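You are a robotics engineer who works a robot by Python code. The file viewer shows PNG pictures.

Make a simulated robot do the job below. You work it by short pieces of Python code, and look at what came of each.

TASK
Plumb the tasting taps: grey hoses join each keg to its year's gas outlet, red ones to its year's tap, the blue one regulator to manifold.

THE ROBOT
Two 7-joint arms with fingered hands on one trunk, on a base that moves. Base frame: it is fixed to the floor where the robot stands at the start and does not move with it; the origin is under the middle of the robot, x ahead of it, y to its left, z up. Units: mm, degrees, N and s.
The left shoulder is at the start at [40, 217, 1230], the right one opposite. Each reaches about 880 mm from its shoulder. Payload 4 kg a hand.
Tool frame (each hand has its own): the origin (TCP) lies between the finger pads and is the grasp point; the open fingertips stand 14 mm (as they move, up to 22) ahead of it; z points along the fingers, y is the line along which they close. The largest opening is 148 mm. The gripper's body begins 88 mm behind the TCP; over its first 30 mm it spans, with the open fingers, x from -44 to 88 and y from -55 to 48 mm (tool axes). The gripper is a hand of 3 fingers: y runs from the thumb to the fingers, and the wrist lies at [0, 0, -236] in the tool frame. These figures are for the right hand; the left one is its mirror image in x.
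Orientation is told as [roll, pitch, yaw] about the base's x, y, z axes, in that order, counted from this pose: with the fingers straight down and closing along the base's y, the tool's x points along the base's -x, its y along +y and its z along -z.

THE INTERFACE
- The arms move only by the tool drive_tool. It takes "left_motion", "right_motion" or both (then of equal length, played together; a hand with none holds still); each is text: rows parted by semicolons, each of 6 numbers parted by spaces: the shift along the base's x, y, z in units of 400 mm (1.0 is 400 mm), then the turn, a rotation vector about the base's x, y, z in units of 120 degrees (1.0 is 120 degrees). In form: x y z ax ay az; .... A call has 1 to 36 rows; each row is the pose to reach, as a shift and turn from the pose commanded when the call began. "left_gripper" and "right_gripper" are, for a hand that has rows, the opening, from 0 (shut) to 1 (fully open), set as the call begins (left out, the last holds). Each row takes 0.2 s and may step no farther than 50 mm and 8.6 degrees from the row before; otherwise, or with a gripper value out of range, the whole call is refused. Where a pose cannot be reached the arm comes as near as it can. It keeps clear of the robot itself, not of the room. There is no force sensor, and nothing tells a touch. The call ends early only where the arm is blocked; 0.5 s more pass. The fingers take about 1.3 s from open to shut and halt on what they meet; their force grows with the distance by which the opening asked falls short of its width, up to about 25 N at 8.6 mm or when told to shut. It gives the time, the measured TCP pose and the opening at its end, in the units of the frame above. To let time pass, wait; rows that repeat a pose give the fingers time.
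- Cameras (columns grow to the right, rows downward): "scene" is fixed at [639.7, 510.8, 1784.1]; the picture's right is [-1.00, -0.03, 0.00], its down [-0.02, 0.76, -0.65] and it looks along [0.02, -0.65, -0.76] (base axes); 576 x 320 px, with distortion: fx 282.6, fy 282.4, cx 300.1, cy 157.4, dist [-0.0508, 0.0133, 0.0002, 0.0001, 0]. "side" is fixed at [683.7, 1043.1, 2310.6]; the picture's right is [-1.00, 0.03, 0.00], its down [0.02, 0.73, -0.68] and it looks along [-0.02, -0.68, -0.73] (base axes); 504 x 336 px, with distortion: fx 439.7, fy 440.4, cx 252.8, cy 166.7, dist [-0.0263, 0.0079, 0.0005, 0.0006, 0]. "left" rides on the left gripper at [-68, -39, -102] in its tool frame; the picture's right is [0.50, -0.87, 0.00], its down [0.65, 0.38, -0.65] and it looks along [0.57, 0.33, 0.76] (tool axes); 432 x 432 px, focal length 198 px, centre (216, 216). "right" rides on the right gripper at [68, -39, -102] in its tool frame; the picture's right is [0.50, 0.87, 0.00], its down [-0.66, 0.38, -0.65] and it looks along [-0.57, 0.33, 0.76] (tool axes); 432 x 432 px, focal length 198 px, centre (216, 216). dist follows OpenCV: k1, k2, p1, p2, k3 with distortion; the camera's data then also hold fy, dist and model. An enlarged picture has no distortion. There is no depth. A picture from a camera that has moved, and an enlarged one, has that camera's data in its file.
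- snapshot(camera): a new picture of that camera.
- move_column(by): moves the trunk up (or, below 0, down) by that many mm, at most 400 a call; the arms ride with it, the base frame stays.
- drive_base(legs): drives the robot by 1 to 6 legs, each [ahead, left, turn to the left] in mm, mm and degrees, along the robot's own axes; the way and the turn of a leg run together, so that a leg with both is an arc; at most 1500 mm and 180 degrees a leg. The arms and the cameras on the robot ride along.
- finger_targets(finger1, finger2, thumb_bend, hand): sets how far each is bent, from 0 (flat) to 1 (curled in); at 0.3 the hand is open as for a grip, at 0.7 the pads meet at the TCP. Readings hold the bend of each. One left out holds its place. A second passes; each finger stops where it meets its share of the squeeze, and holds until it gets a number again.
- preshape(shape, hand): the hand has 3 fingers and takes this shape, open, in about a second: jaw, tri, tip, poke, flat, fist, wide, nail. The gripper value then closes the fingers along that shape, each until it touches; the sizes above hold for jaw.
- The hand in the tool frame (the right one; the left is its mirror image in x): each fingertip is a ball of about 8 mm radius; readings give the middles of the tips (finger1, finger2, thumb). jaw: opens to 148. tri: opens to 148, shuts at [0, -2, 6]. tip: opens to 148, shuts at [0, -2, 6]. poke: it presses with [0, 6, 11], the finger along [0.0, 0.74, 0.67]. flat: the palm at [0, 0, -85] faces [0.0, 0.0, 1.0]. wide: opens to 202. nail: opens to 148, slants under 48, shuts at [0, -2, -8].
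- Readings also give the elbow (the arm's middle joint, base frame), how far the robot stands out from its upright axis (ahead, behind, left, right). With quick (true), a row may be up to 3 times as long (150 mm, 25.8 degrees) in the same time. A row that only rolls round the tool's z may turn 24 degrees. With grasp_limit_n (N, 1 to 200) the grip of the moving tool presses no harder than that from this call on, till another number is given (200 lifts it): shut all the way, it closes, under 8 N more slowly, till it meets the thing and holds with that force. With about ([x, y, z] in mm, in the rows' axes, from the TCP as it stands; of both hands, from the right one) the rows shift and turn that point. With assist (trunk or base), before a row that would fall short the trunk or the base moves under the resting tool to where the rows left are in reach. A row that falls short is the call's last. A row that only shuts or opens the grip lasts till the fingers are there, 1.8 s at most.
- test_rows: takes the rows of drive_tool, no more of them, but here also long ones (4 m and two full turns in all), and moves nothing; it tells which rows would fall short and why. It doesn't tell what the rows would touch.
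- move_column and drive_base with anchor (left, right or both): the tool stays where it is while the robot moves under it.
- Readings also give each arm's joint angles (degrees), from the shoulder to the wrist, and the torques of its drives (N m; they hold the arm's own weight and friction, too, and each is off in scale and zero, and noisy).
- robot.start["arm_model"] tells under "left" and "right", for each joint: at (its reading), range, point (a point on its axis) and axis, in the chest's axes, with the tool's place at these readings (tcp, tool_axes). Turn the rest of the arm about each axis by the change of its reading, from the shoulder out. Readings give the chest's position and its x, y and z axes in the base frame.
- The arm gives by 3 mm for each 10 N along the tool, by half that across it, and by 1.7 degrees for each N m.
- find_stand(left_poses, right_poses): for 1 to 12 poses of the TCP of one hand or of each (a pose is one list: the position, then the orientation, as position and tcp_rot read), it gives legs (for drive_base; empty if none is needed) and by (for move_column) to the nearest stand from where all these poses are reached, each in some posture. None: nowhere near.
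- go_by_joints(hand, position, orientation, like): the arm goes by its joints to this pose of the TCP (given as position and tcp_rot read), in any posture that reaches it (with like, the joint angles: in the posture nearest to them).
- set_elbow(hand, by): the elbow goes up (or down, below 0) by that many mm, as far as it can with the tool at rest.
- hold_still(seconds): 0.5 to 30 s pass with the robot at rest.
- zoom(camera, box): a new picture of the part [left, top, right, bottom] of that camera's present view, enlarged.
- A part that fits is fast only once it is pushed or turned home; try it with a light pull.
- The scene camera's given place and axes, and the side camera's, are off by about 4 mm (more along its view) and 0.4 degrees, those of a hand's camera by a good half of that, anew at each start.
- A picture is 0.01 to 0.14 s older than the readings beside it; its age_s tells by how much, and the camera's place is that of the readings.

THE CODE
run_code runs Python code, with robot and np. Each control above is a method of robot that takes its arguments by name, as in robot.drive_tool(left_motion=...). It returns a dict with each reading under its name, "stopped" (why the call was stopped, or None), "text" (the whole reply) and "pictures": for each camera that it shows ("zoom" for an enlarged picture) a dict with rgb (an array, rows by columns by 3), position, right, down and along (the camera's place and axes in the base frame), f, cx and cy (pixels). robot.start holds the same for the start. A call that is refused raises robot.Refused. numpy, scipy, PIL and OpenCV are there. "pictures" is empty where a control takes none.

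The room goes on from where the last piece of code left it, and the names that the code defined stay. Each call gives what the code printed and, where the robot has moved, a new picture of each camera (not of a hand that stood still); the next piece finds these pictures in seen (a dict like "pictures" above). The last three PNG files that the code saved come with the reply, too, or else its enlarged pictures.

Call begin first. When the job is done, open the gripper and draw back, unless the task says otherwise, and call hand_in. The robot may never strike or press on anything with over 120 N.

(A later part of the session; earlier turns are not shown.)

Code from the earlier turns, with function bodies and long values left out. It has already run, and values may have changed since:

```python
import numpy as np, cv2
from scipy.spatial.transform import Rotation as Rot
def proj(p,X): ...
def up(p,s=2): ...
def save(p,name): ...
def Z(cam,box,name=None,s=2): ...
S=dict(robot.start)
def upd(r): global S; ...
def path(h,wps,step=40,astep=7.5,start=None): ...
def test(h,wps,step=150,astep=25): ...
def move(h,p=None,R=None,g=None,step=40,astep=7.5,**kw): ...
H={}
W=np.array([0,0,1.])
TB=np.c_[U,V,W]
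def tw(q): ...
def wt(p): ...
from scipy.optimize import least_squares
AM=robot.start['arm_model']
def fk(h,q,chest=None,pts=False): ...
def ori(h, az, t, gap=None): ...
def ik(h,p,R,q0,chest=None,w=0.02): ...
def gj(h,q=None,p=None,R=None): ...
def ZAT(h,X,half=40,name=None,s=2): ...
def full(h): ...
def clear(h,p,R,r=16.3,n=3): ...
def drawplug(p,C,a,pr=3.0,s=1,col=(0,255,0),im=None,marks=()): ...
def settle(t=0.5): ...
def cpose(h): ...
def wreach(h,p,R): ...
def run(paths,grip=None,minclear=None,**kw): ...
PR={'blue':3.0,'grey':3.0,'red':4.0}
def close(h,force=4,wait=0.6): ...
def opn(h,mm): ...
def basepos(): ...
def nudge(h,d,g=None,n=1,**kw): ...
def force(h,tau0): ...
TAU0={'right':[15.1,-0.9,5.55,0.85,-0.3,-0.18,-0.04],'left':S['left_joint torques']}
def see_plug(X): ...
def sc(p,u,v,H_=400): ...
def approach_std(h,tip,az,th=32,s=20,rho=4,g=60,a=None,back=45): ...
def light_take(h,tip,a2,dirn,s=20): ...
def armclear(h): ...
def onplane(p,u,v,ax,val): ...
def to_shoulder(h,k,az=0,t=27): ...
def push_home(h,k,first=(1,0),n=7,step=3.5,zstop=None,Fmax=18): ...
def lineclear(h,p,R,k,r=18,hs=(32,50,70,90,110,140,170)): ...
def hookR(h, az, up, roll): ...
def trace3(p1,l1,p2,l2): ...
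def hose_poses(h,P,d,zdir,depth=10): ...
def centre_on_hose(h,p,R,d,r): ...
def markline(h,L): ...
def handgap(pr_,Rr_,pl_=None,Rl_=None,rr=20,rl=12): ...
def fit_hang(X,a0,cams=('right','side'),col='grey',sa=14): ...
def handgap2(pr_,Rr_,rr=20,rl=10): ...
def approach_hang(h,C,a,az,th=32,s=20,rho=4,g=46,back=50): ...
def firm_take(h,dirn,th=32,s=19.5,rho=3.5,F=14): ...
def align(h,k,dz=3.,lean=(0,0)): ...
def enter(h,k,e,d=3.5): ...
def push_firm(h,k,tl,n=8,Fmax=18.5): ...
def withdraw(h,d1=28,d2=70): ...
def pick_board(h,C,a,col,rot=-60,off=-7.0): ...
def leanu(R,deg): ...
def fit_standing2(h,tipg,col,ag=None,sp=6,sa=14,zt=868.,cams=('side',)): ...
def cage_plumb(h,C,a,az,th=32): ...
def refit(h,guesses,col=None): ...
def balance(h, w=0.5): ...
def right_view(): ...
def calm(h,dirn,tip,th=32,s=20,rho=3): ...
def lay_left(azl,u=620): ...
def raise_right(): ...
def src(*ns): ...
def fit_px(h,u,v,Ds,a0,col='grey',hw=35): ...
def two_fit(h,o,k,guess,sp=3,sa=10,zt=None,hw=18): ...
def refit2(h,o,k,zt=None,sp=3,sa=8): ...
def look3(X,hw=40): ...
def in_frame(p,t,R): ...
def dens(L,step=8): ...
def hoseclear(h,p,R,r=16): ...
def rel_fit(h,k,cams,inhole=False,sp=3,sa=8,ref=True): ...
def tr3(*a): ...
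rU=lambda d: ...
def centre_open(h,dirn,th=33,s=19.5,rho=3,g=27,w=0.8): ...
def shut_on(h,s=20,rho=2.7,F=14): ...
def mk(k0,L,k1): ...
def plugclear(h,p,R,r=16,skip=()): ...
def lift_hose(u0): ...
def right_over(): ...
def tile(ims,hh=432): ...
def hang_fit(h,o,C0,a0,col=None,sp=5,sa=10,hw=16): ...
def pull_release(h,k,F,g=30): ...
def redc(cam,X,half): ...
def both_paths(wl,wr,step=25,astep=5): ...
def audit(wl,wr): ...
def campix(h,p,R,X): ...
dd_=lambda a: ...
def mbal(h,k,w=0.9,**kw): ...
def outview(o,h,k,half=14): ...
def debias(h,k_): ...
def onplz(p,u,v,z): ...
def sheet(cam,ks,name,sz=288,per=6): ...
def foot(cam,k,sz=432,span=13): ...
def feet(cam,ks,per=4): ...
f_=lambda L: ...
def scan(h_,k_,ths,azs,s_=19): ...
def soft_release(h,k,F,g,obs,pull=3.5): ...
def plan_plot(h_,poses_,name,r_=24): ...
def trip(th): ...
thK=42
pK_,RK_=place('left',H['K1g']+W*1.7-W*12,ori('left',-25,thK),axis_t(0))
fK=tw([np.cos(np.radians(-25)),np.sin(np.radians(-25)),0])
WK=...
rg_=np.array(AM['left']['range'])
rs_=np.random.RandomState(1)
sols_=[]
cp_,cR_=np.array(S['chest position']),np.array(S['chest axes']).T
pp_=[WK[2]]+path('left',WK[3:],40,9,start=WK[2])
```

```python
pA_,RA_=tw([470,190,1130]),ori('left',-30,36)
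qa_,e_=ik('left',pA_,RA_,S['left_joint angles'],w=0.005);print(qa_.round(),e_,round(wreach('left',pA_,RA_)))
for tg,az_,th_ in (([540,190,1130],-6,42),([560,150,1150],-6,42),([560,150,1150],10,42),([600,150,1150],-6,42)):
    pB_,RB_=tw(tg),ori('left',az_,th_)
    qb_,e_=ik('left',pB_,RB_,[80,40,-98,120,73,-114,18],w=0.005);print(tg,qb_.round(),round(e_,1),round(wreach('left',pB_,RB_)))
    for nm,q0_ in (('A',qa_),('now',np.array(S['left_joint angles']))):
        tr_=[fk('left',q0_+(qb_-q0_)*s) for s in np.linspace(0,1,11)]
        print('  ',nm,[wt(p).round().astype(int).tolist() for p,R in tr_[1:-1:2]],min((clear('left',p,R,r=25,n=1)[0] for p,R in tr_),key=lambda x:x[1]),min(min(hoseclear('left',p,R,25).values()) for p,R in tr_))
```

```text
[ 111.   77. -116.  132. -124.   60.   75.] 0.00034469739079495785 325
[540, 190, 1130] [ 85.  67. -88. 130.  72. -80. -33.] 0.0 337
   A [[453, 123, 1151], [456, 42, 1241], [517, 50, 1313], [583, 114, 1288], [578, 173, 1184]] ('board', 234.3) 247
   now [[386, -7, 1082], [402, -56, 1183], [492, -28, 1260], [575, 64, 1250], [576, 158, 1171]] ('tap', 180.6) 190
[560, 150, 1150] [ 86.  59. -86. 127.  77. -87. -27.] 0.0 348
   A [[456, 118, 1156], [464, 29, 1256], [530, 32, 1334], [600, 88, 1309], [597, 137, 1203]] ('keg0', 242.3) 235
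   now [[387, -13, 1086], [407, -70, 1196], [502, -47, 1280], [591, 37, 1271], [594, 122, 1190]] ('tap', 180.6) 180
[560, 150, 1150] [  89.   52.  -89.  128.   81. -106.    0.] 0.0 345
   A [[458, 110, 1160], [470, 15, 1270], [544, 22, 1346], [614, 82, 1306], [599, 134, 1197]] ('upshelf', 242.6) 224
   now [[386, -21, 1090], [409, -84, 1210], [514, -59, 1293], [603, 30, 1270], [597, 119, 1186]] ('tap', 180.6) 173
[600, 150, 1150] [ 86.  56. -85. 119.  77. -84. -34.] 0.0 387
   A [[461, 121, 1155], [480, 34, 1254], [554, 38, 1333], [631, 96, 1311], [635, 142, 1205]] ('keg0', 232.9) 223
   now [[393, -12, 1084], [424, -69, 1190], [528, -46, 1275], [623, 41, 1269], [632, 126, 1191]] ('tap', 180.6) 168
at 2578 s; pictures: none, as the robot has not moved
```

```python
move('left',pA_,RA_,g=28/148);print(S['left_joint angles'])
pB_,RB_=tw([560,150,1150]),ori('left',-6,42)
qb_,e_=ik('left',pB_,RB_,[80,40,-98,120,73,-114,18],w=0.005)
gj('left',qb_,pB_,RB_)
print(test('left',[(tw([500,20,1090]),None),(tw([500,-110,1060]),None)]+WK[2:]))
```

```text
[113.4, 77.9, -118.2, 133.0, -124.2, 59.1, 75.9]
None [ 560.  151. 1150.] [85.7, 59.8, -84.6, 128.0, 76.6, -87.5, -27.7]
every row is in reach
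left fingertips at the last pose, as now bent (base frame): [[546.0, -381.0, 1023.0], [550.0, -412.0, 1045.0], [576.0, -385.0, 1045.0]]
at 2585 s; pictures: scene, left, side
```

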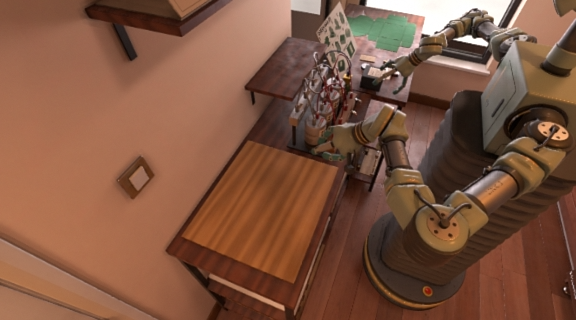

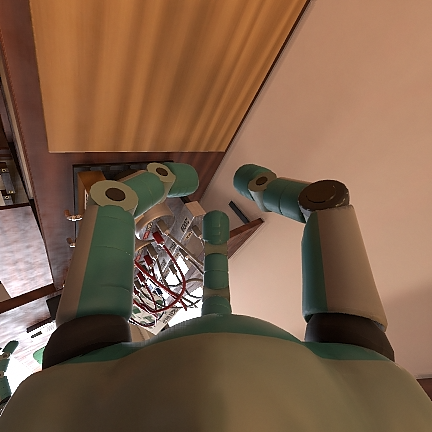

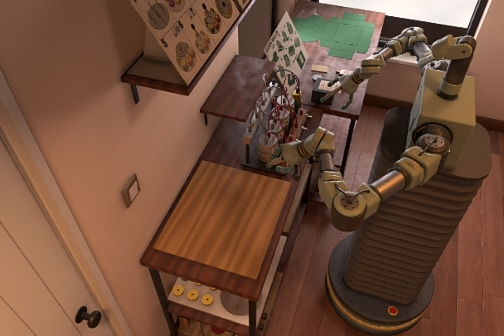

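```python
wl_=[(tw([510,20,1090]),None),(tw([500,-110,1060]),None),WK[2]]
pp_=path('left',wl_,20,5);print(min((clear('left',p,R,r=22,n=1)[0] for p,R in pp_),key=lambda x:x[1]),min(min(hoseclear('left',p,R,22).values()) for p,R in pp_),min(wreach('left',p,R) for p,R in pp_))
run({'left':path('left',wl_)});print(S['left_joint angles'],wt(S['left_elbow']))
t_,R_=cpose('right')
for q_,yaw in (([500,-420,990],0),([500,-420,990],10),([500,-420,990],20),([500,-400,990],15),([500,-420,990],-10),([510,-380,990],25)):
    R1=Rot.from_rotvec([0,0,yaw],degrees=True).as_matrix()@R_
    print(q_,yaw,[np.round(x) for x in campix('right',tw(q_),R1,H['K1g'])],clear('right',tw(q_),R1,r=70,n=1),min(hoseclear('right',tw(q_),R1,70).values()),test('right',[(tw(q_),R1)])[:90].replace('\n',' '))
save(up(full('left'),2),'a')
```

```text
('keg1', 83.0) 36 310.48507155917997
[78.2, 6.9, -96.2, 111.8, 73.9, -116.9, 18.6] [ 418.06176376  126.58045536 1249.6       ]
[500, -420, 990] 0 [array([222., 301.]), array([ 407., -486., 1049.]), np.float64(402.0)] [('tap', 58.2)] 47 right hand would fall short: row 1 (row 1: joint 5 at its end (1 is at the shoulder); shor
[500, -420, 990] 10 [array([199., 287.]), array([ 420., -501., 1049.]), np.float64(406.0)] [('bottle', 56.6)] 58 every row is in reach right fingertips at the last pose, as now bent (base frame): [[273.0
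[500, -420, 990] 20 [array([176., 273.]), array([ 435., -514., 1049.]), np.float64(407.0)] [('bottle', 48.7)] 55 every row is in reach right fingertips at the last pose, as now bent (base frame): [[272.0
[500, -400, 990] 15 [array([183., 276.]), array([ 427., -488., 1049.]), np.float64(391.0)] [('bottle', 52.5)] 51 every row is in reach right fingertips at the last pose, as now bent (base frame): [[279.0
[500, -420, 990] -10 [array([247., 315.]), array([ 397., -469., 1049.]), np.float64(395.0)] [('tap', 55.2)] 37 right hand would fall short: row 1 (row 1: joint 5 at its end (1 is at the shoulder); shor
[510, -380, 990] 25 [array([160., 260.]), array([ 453., -479., 1049.]), np.float64(368.0)] [('bottle', 40.4)] 22 every row is in reach right fingertips at the last pose, as now bent (base frame): [[295.0
at 2587 s; pictures: scene, left, side, a.png
```

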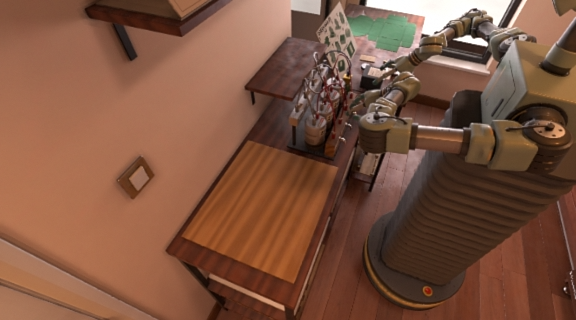

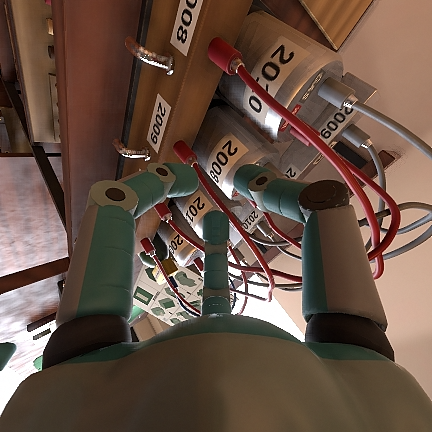

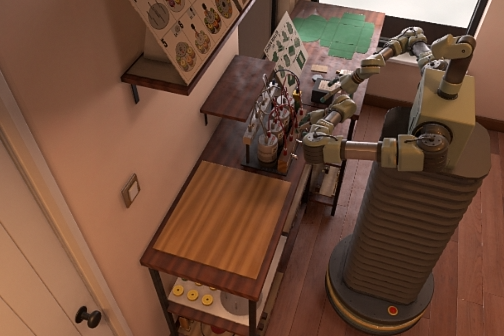

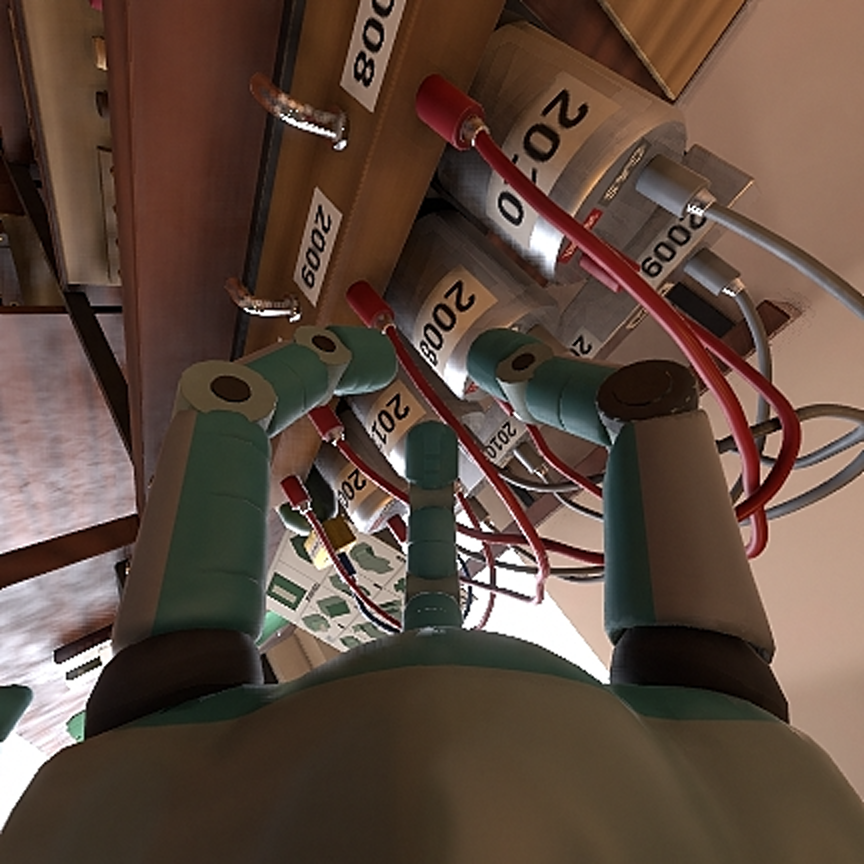

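```python
t_,R_=cpose('right');R1=Rot.from_rotvec([0,0,15],degrees=True).as_matrix()@R_
print(test('right',[(tw([490,-385,985]),R1)])[:200],handgap(tw([490,-385,985]),R1,*cpose('left')))
move('right',tw([490,-385,985]),R1);print(S['right_joint angles'],wt(full('right')['position']))
save(feet('right',['K1g','K2g','K0g','K1w']),'a');q_=ZAT('right',H['K1g']+W*40,70,'b')
```

```text
every row is in reach
right fingertips at the last pose, as now bent (base frame): [[275.0, -522.0, 940.0], [368.0, -473.0, 1002.0], [352.0, -595.0, 1000.0]] 138
[52.5, 66.5, -75.5, 127.2, -161.1, 70.4, 97.7] [ 417.67361786 -469.87728923 1044.94568481]
at 2589 s; pictures: scene, right, side, a.png, b.png
```

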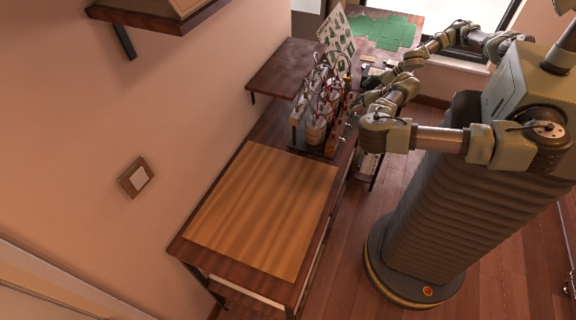

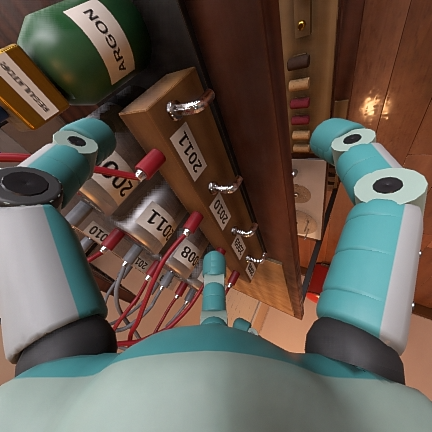

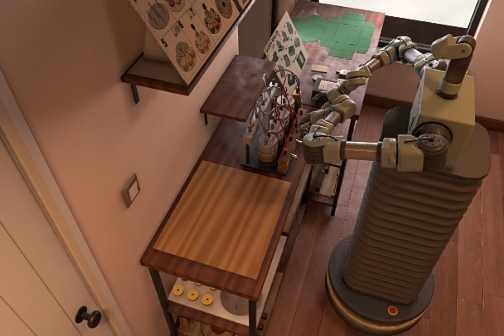

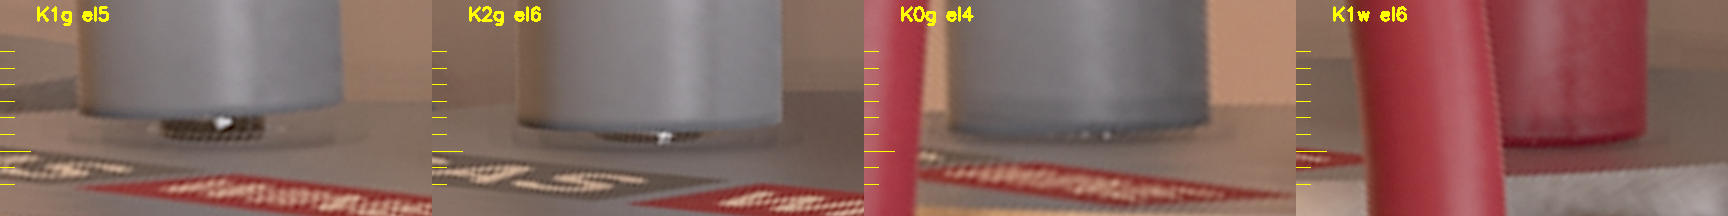

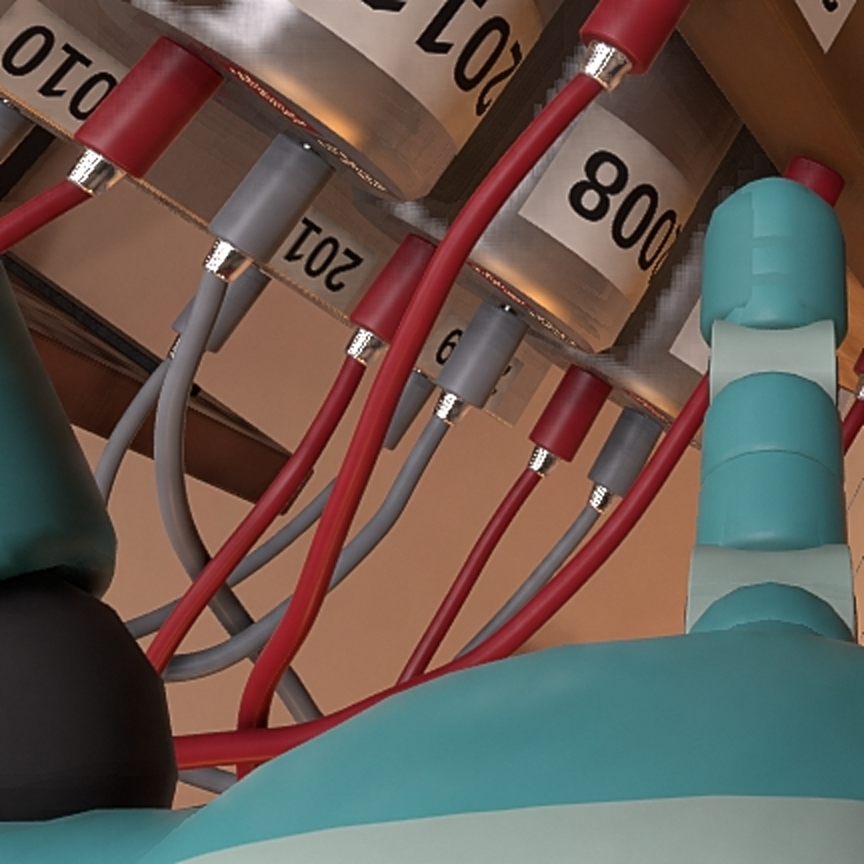

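```python
run({'left':path('left',[WK[3]],12,4)});a_=ZAT('right',H['K1g']+W*40,70,None,s=1)['rgb'];b_=full('left')['rgb']
run({'left':path('left',[WK[4]],10,4)});c_=ZAT('right',H['K1g']+W*40,70,None,s=1)['rgb'];d_=full('left')['rgb']
save(np.hstack([a_,b_,c_,d_]),'a');print(wt(cpose('left')[0]).round(1),wt(WK[4][0]).round(1),S['left_joint angles'],S['left_fingertips'])
q_=robot.snapshot(camera='scene')['pictures']['scene'];u_=proj(q_,H['K1g']);z_=Z('scene',[u_[0]-45,u_[1]-45,u_[0]+55,u_[1]+30],'b')
```

```text
[ 628.4 -163.6 1044.7] [ 629.5 -162.7 1044.7] [77.5, 13.8, -91.8, 94.8, 61.1, -77.9, -31.3] [[-19.4, 10.4, 6.3], [19.3, 11.3, 6.1], [-0.1, -22.1, 6.4]]
at 2592 s; pictures: scene, left, side, a.png, b.png
```

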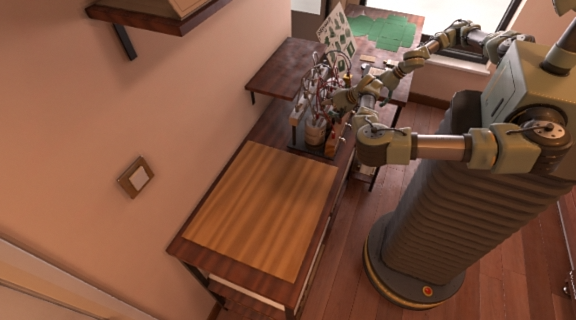

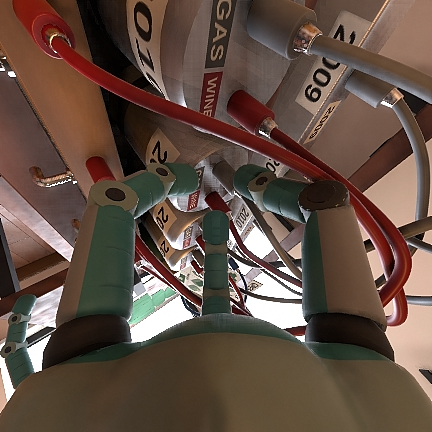

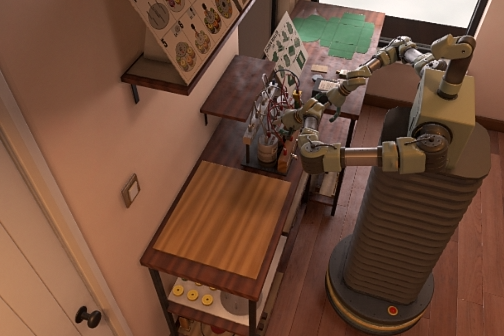

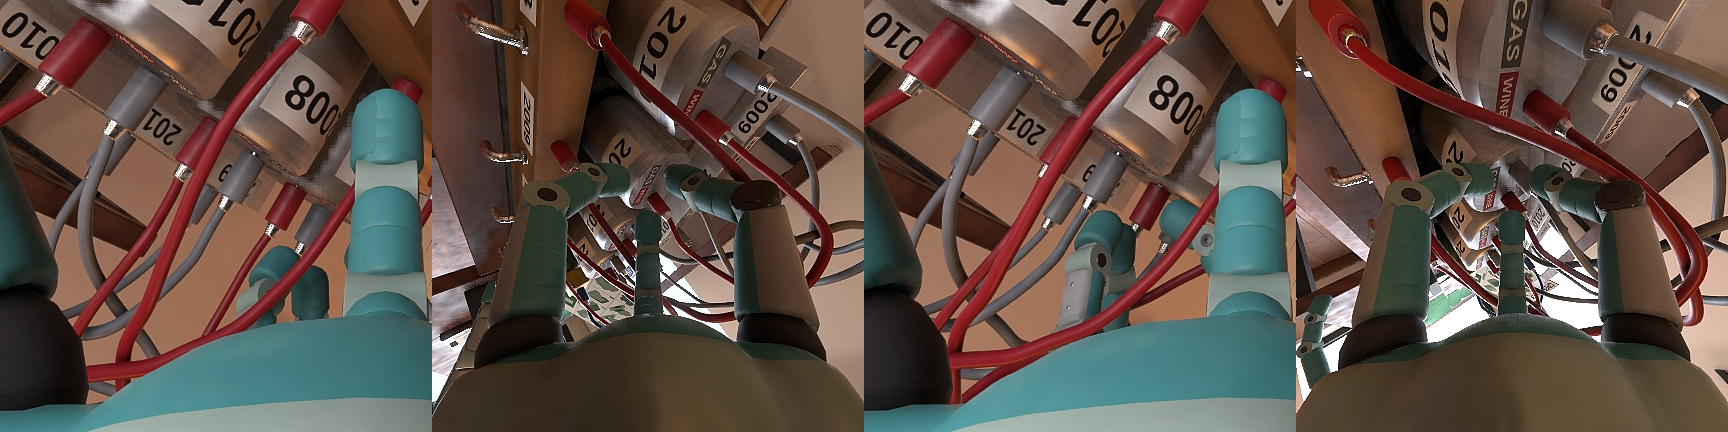

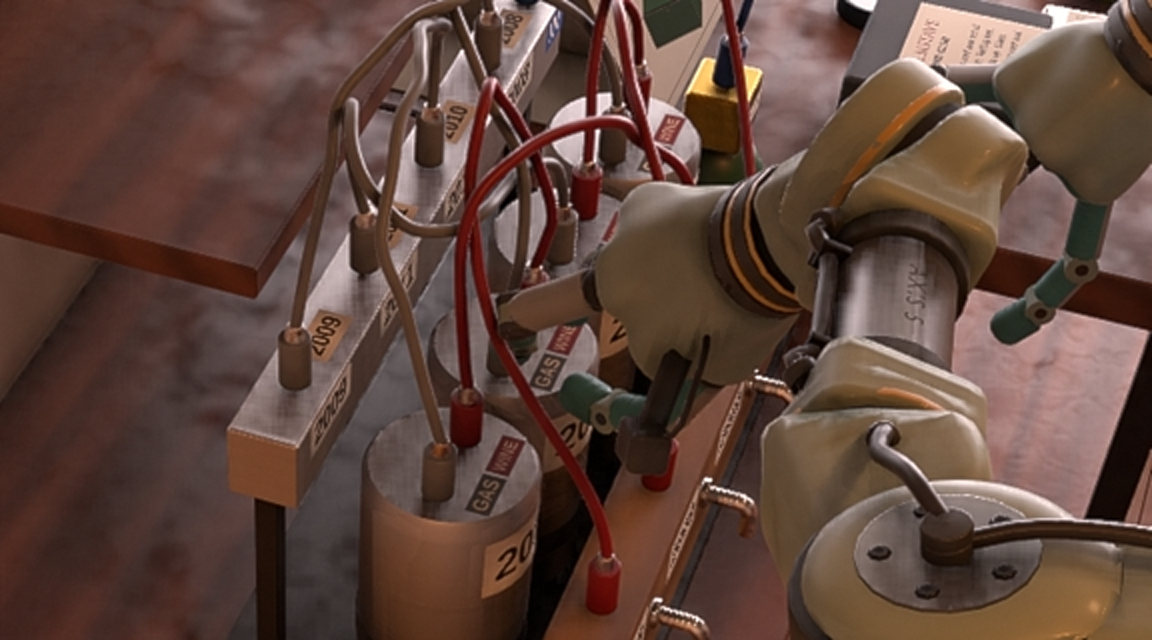

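```python
def tipsw(h):
    t,R=cpose(h);return np.array(S[h+'_fingertips'])@R.T+t
def overlay(cam,k,dz,half=30,hand='left'):
    q=ZAT(cam,H[k]+W*18,half,None,s=1);im=drawplug(q,H[k]+W*dz,-W,PR['grey'])
    for X in tipsw(hand):
        u=proj(q,X);d=(X-q['position'])@q['along'];cv2.circle(im,(int(u[0]),int(u[1])),int(8*q['f']/d),(255,255,0),1,cv2.LINE_AA)
    return np.hstack([q['rgb'],im])
save(np.hstack([overlay('left','K1g',1.5,45),overlay('right','K1g',1.5,25)]),'a');print(((tipsw('left')-H['K1g'])@TB).round(1))
```

```text
[[-43.2  19.5  15.3]
 [-29.4  -9.1  37.4]
 [-13.2  26.   37.4]]
at 2592 s; pictures: a.png
```

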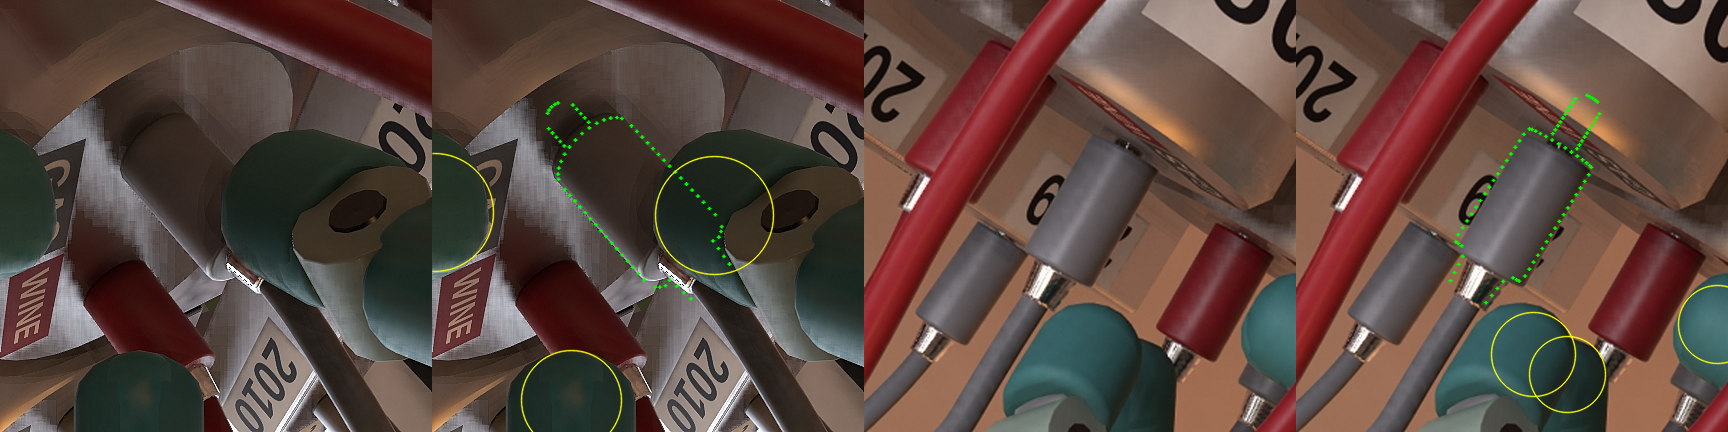

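```python
t_,R_=cpose('left');run({'left':path('left',[(pK_+W*3,RK_)],6,3)});settle(0.5)
print(((tipsw('left')-H['K1g'])@TB).round(1),wt(cpose('left')[0]-pK_).round(1))
save(np.hstack([overlay('left','K1g',1.5,45),overlay('right','K1g',1.5,25)]),'a')
z_=Z('scene',[u_[0]-45,u_[1]-45,u_[0]+55,u_[1]+30],'b')
```

```text
[[-16.4   8.7  13.8]
 [ -2.8 -19.8  36.2]
 [ 13.7  15.1  35.7]] [0.4 0.2 4.6]
at 2594 s; pictures: scene, left, side, a.png, b.png
```

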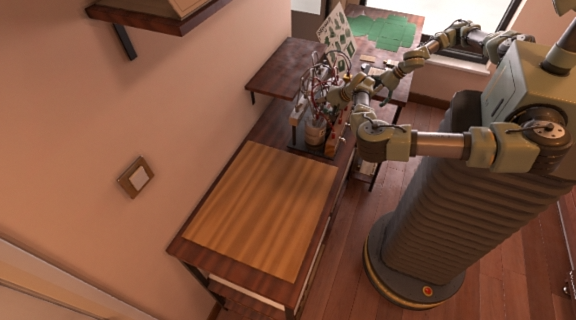

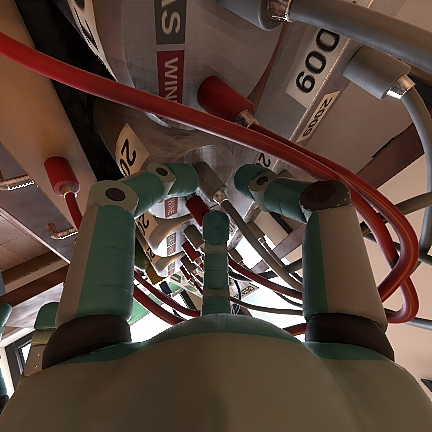

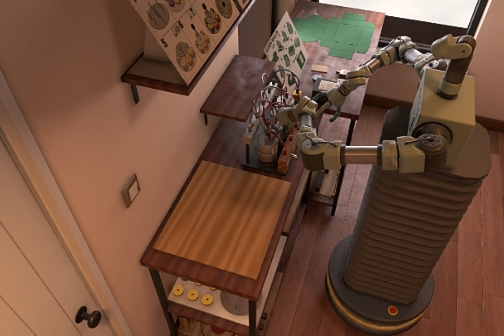

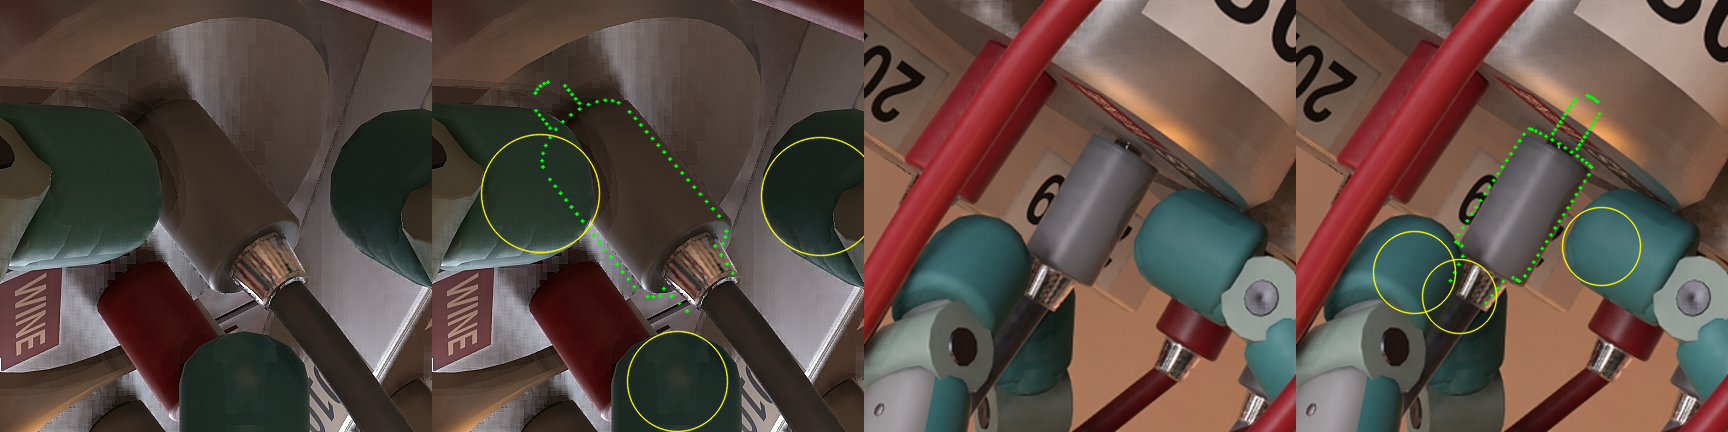

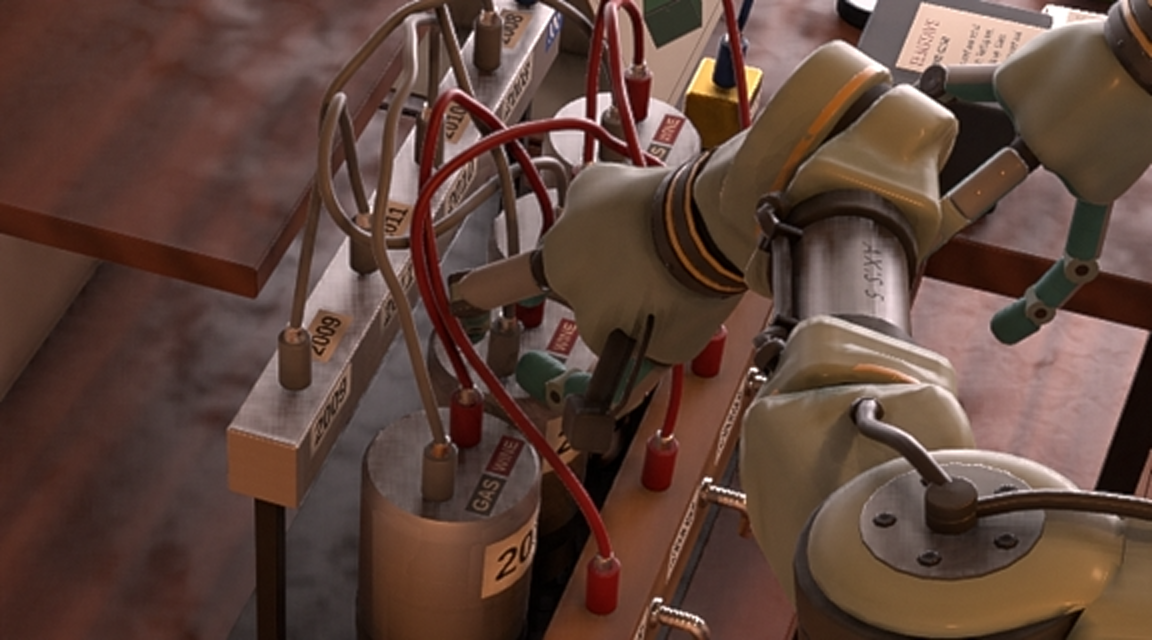

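```python
TAU0['left']=S['left_joint torques'];tq0_=np.array(S['left_joint torques'])
close('left',6,0.5);print(((tipsw('left')-H['K1g'])@TB).round(1),force('left',tq0_))
save(np.hstack([overlay('left','K1g',1.5,45),overlay('right','K1g',1.5,25)]),'a');save(foot('right','K1g'),'b')
```

```text
gap 12.4 [[-14.4, 8.3, 4.7], [9.2, 5.7, 4.7], [-0.4, -12.6, 6.0]]
[[-14.5   7.4  18.2]
 [ -3.9  -8.1  32.7]
 [  6.2   9.9  32.3]] [0.9 1.5 3. ]
at 2596 s; pictures: scene, left, side, a.png, b.png
```

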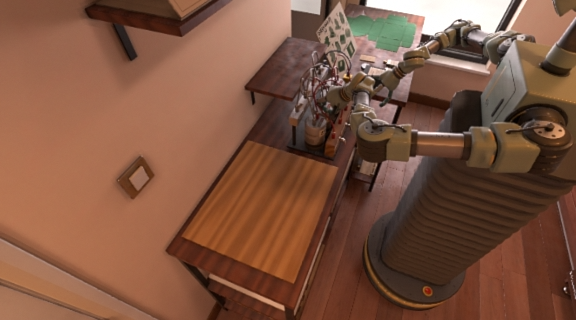

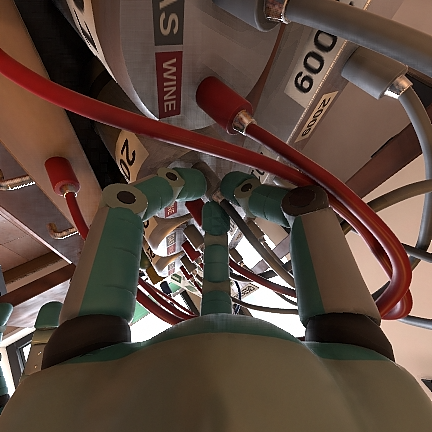

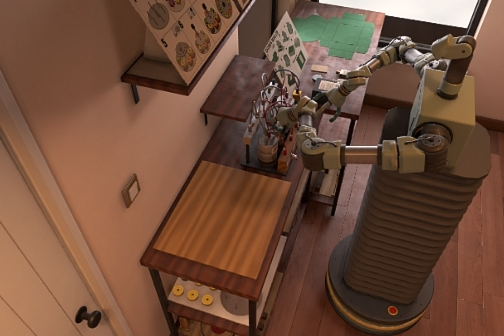

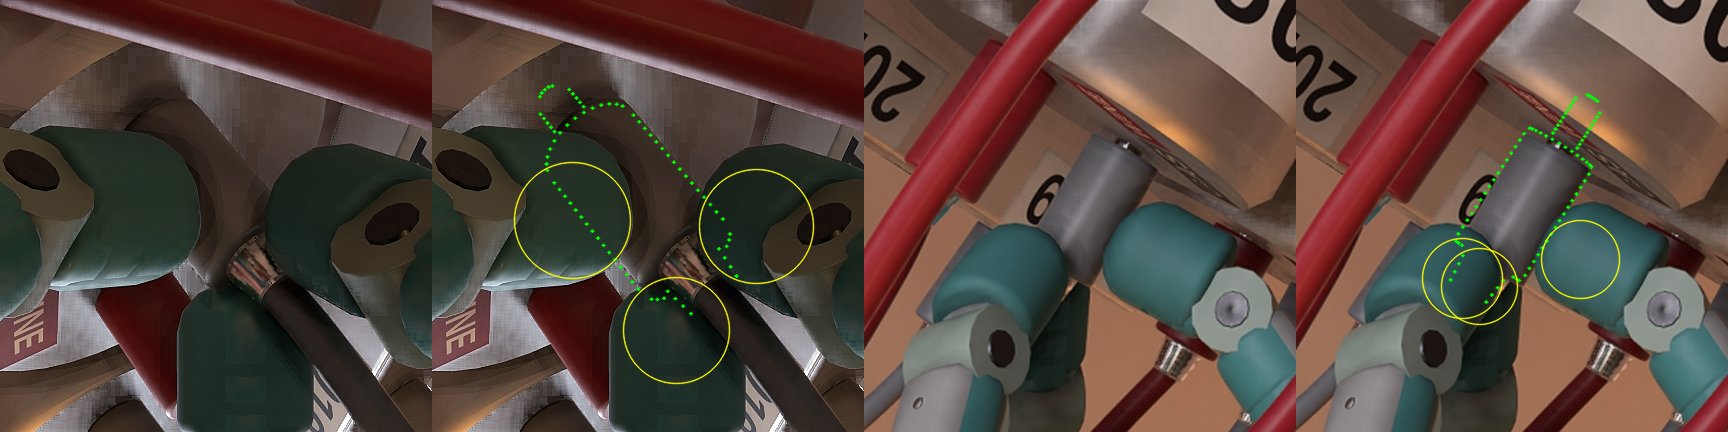

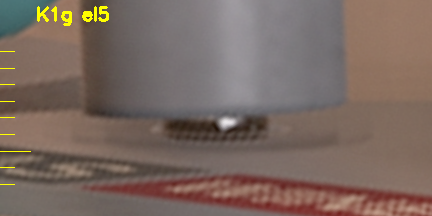

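```python
close('left',12,0.5);print(force('left',tq0_));ims_=[foot('right','K1g')]
for i in range(3):
    nudge('left',[0,0,-1.8]);F_=force('left',tq0_);print(wt(cpose('left')[0]).round(1),F_,((tipsw('left')-H['K1g'])@TB).round(1).tolist());ims_.append(foot('right','K1g'))
    if F_[2]>15:break
save(np.hstack(ims_),'a');save(np.hstack([overlay('left','K1g',0.5,45),overlay('right','K1g',0.5,25)]),'b')
```

```text
gap 12.4 [[-14.4, 8.3, 4.7], [9.2, 5.7, 4.7], [-0.4, -12.6, 6.0]]
[0.7 1.5 3. ]
[ 654.7 -173.9 1042.7] [0.5 1.9 4.9] [[-14.5, 7.3, 18.1], [-4.0, -8.2, 32.6], [6.2, 9.9, 32.1]]
[ 654.6 -173.9 1042.6] [0.1 2.3 6.6] [[-14.6, 7.4, 17.9], [-4.1, -8.1, 32.5], [6.1, 9.9, 32.0]]
[ 654.9 -174.  1042.2] [-1.4  2.5  9.7] [[-13.4, 6.0, 17.5], [-2.8, -8.7, 31.7], [6.3, 9.7, 31.7]]
at 2598 s; pictures: scene, side, a.png, b.png
```

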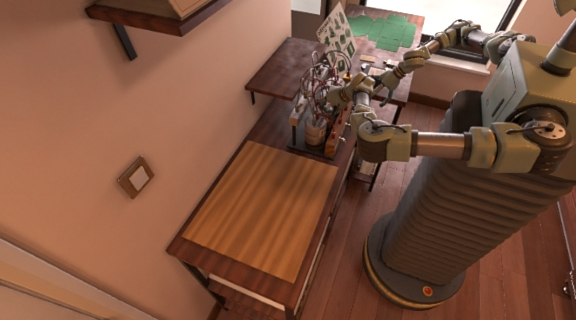

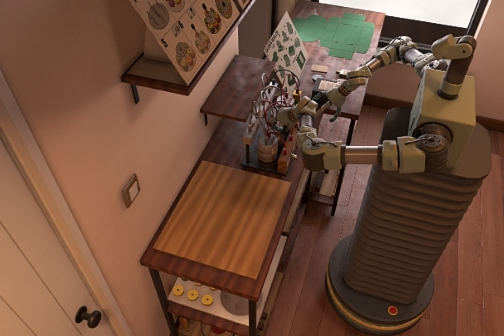

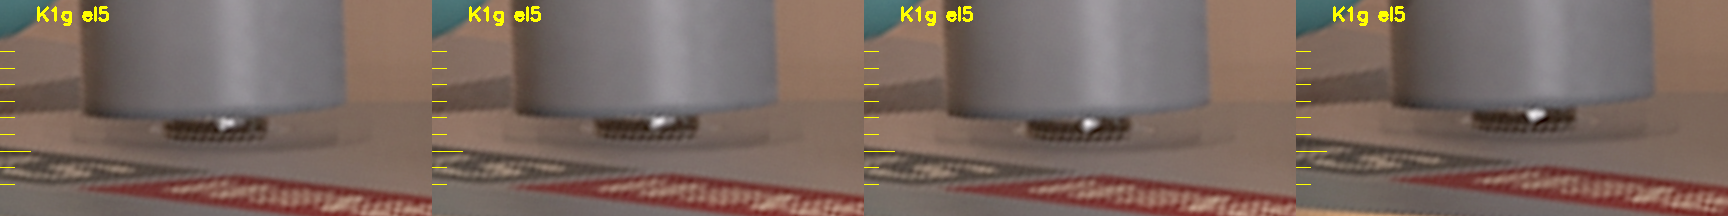

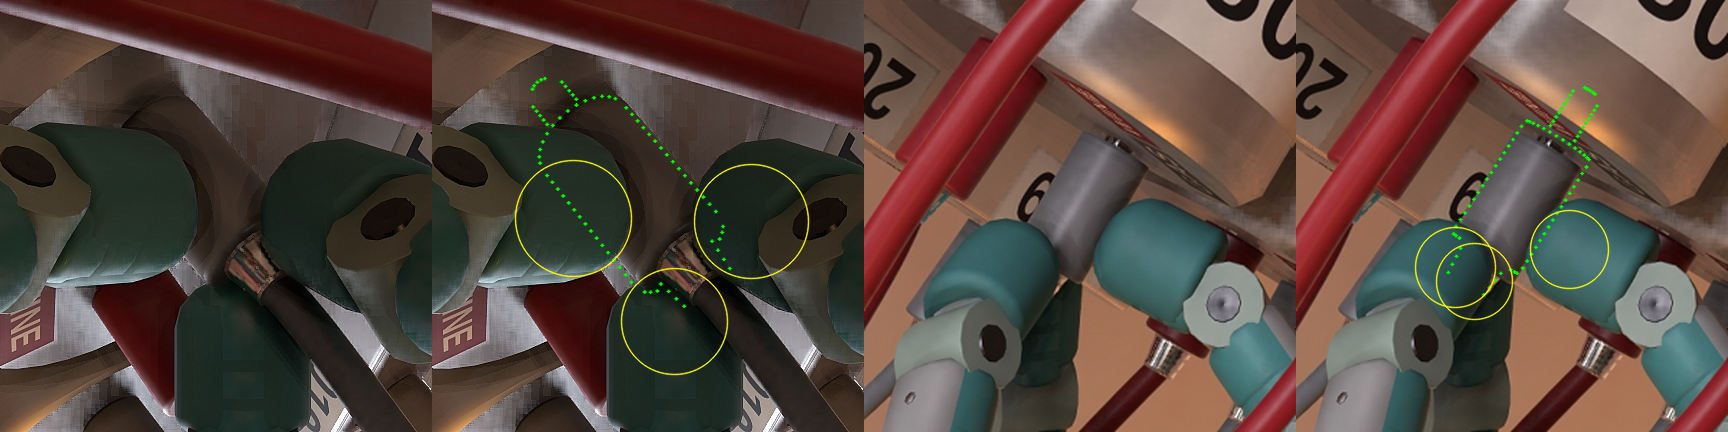

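```python
ims_=[]
for i in range(4):
    nudge('left',tw([0.2*F_[0],0.2*F_[1],-2.0]));F_=force('left',tq0_);print(wt(cpose('left')[0]).round(1),F_,((tipsw('left')-H['K1g'])@TB).round(1).tolist());ims_.append(foot('right','K1g'))
    if F_[2]>18:break
save(np.hstack(ims_),'a');save(np.hstack([overlay('left','K1g',0.5,45),overlay('right','K1g',0.5,25)]),'b')
```

```text
[ 654.4 -172.7 1040.4] [ 0.3  1.3 11.3] [[-13.9, 7.3, 15.7], [-2.9, -7.5, 31.4], [5.8, 11.1, 29.9]]
[ 653.5 -173.7 1040.5] [-0.2  1.4 13.5] [[-14.7, 6.3, 15.8], [-3.8, -8.5, 31.5], [5.0, 10.9, 30.9]]
[ 653.4 -173.6 1040.3] [-0.1  1.2 14.5] [[-14.8, 6.3, 15.6], [-3.9, -8.4, 31.3], [5.0, 11.0, 30.7]]
[ 654.2 -174.  1039.1] [ 0.6  0.9 17. ] [[-14.9, 6.4, 16.3], [-2.1, -8.6, 30.5], [5.7, 10.7, 29.5]]
at 2600 s; pictures: scene, side, a.png, b.png
```

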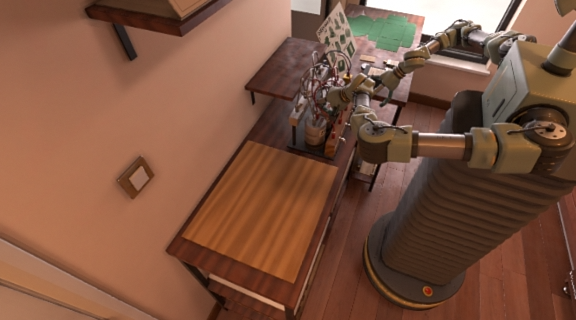

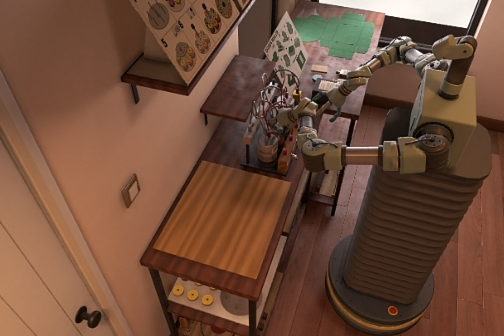

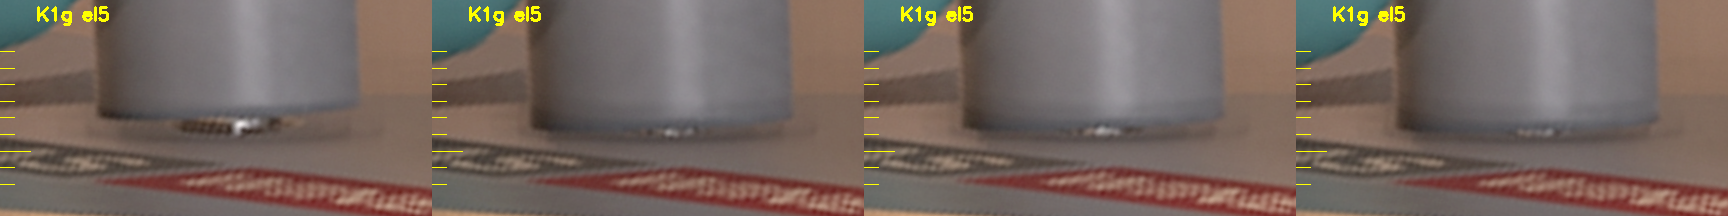

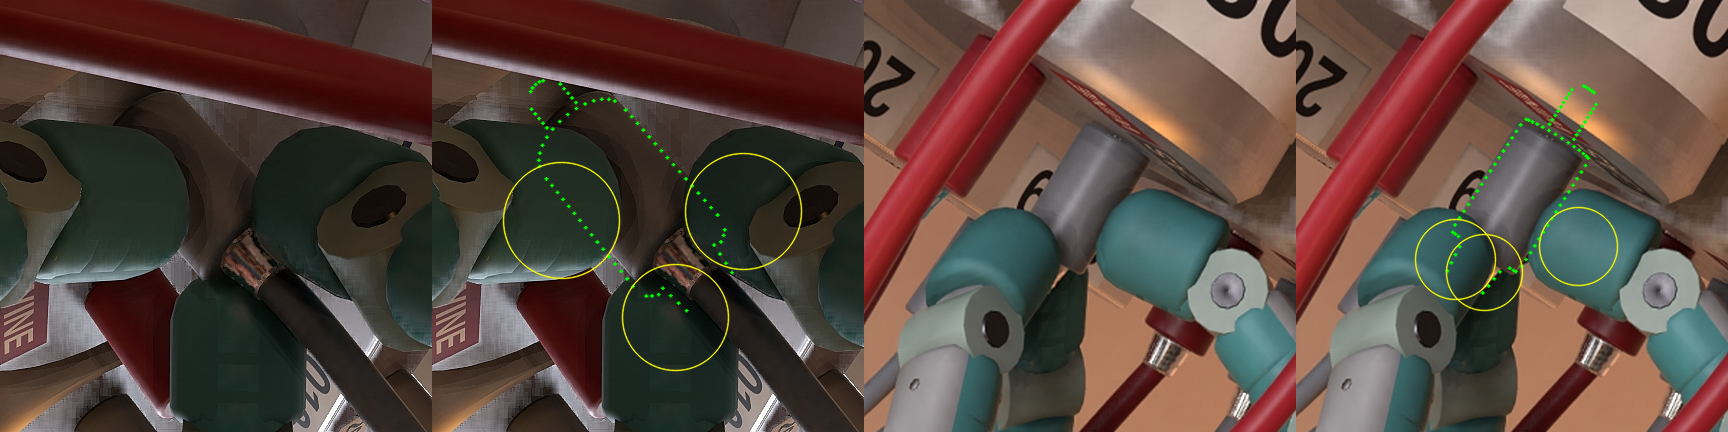

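```python
nudge('left',tw([0,0.2,-2.0]));F_=force('left',tq0_);print(F_);TAU0['left']=tq0_.tolist()
ims_=[foot('right','K1g')]
nudge('left',tw([0,0,F_[2]*0.6]),n=3);print('unloaded',force('left',tq0_),wt(cpose('left')[0]).round(1));ims_.append(foot('right','K1g'))
for i in range(5):
    Fz_=force('left',tq0_)[2]
    if Fz_<-2.5:break
    nudge('left',[0,0,1.6]);print('pull',wt(cpose('left')[0]).round(1),force('left',tq0_))
ims_.append(foot('right','K1g'));save(np.hstack(ims_),'a')
```

```text
[-1.4  2.3 20.6]
unloaded [ 2.5 -1.1  3.6] [ 654.9 -173.3 1040.6]
pull [ 654.8 -173.3 1041. ] [ 4.  -1.6  1.9]
pull [ 654.6 -173.6 1041.9] [0.4 1.4 0.3]
pull [ 654.7 -173.6 1042.3] [-1.   2.  -0.9]
pull [ 654.5 -174.1 1043.5] [ 1.1 -0.9 -5. ]
at 2603 s; pictures: scene, left, side, a.png
```

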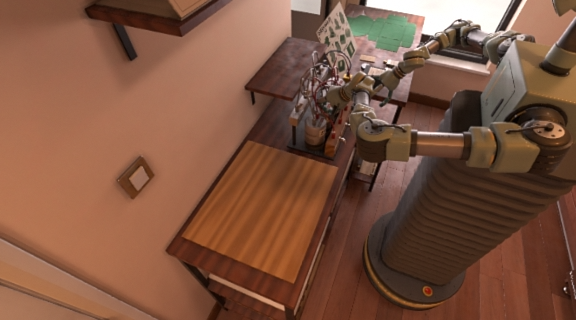

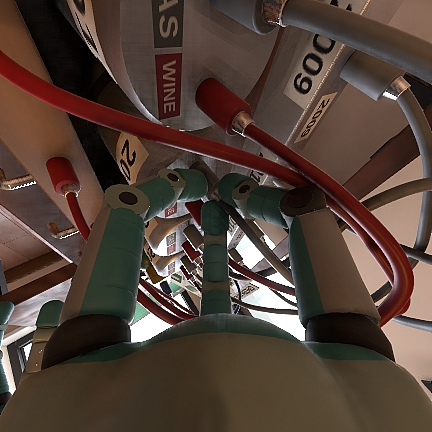

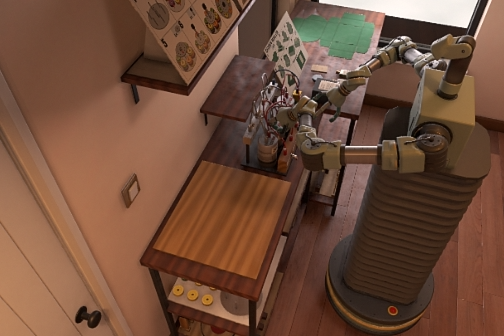

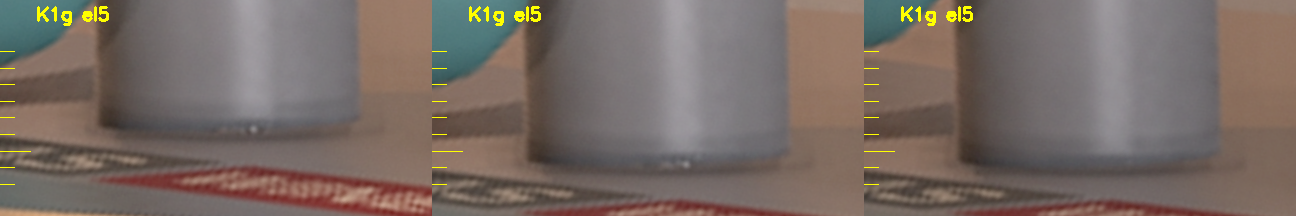

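```python
nudge('left',[0,0,-5.5],n=2);print(force('left',tq0_),wt(cpose('left')[0]).round(1));ims_=[foot('right','K1g')]
opn('left',28);settle(0.5);print(((tipsw('left')-H['K1g'])@TB).round(1),force('left',tq0_));ims_.append(foot('right','K1g'))
cpose('left');run({'left':path('left',[(pK_+W*5,RK_),WK[4]],6,3)});ims_.append(foot('right','K1g'))
save(np.hstack(ims_),'a');z_=Z('scene',[u_[0]-45,u_[1]-45,u_[0]+55,u_[1]+30],'b')
```

```text
[-2.7  2.9  2.9] [ 653.9 -173.6 1042.8]
[[-17.8   8.3  12.7]
 [ -3.9 -18.2  34.8]
 [ 12.2  15.3  34.1]] [0.6 0.3 1.6]
at 2607 s; pictures: scene, left, side, a.png, b.png
```

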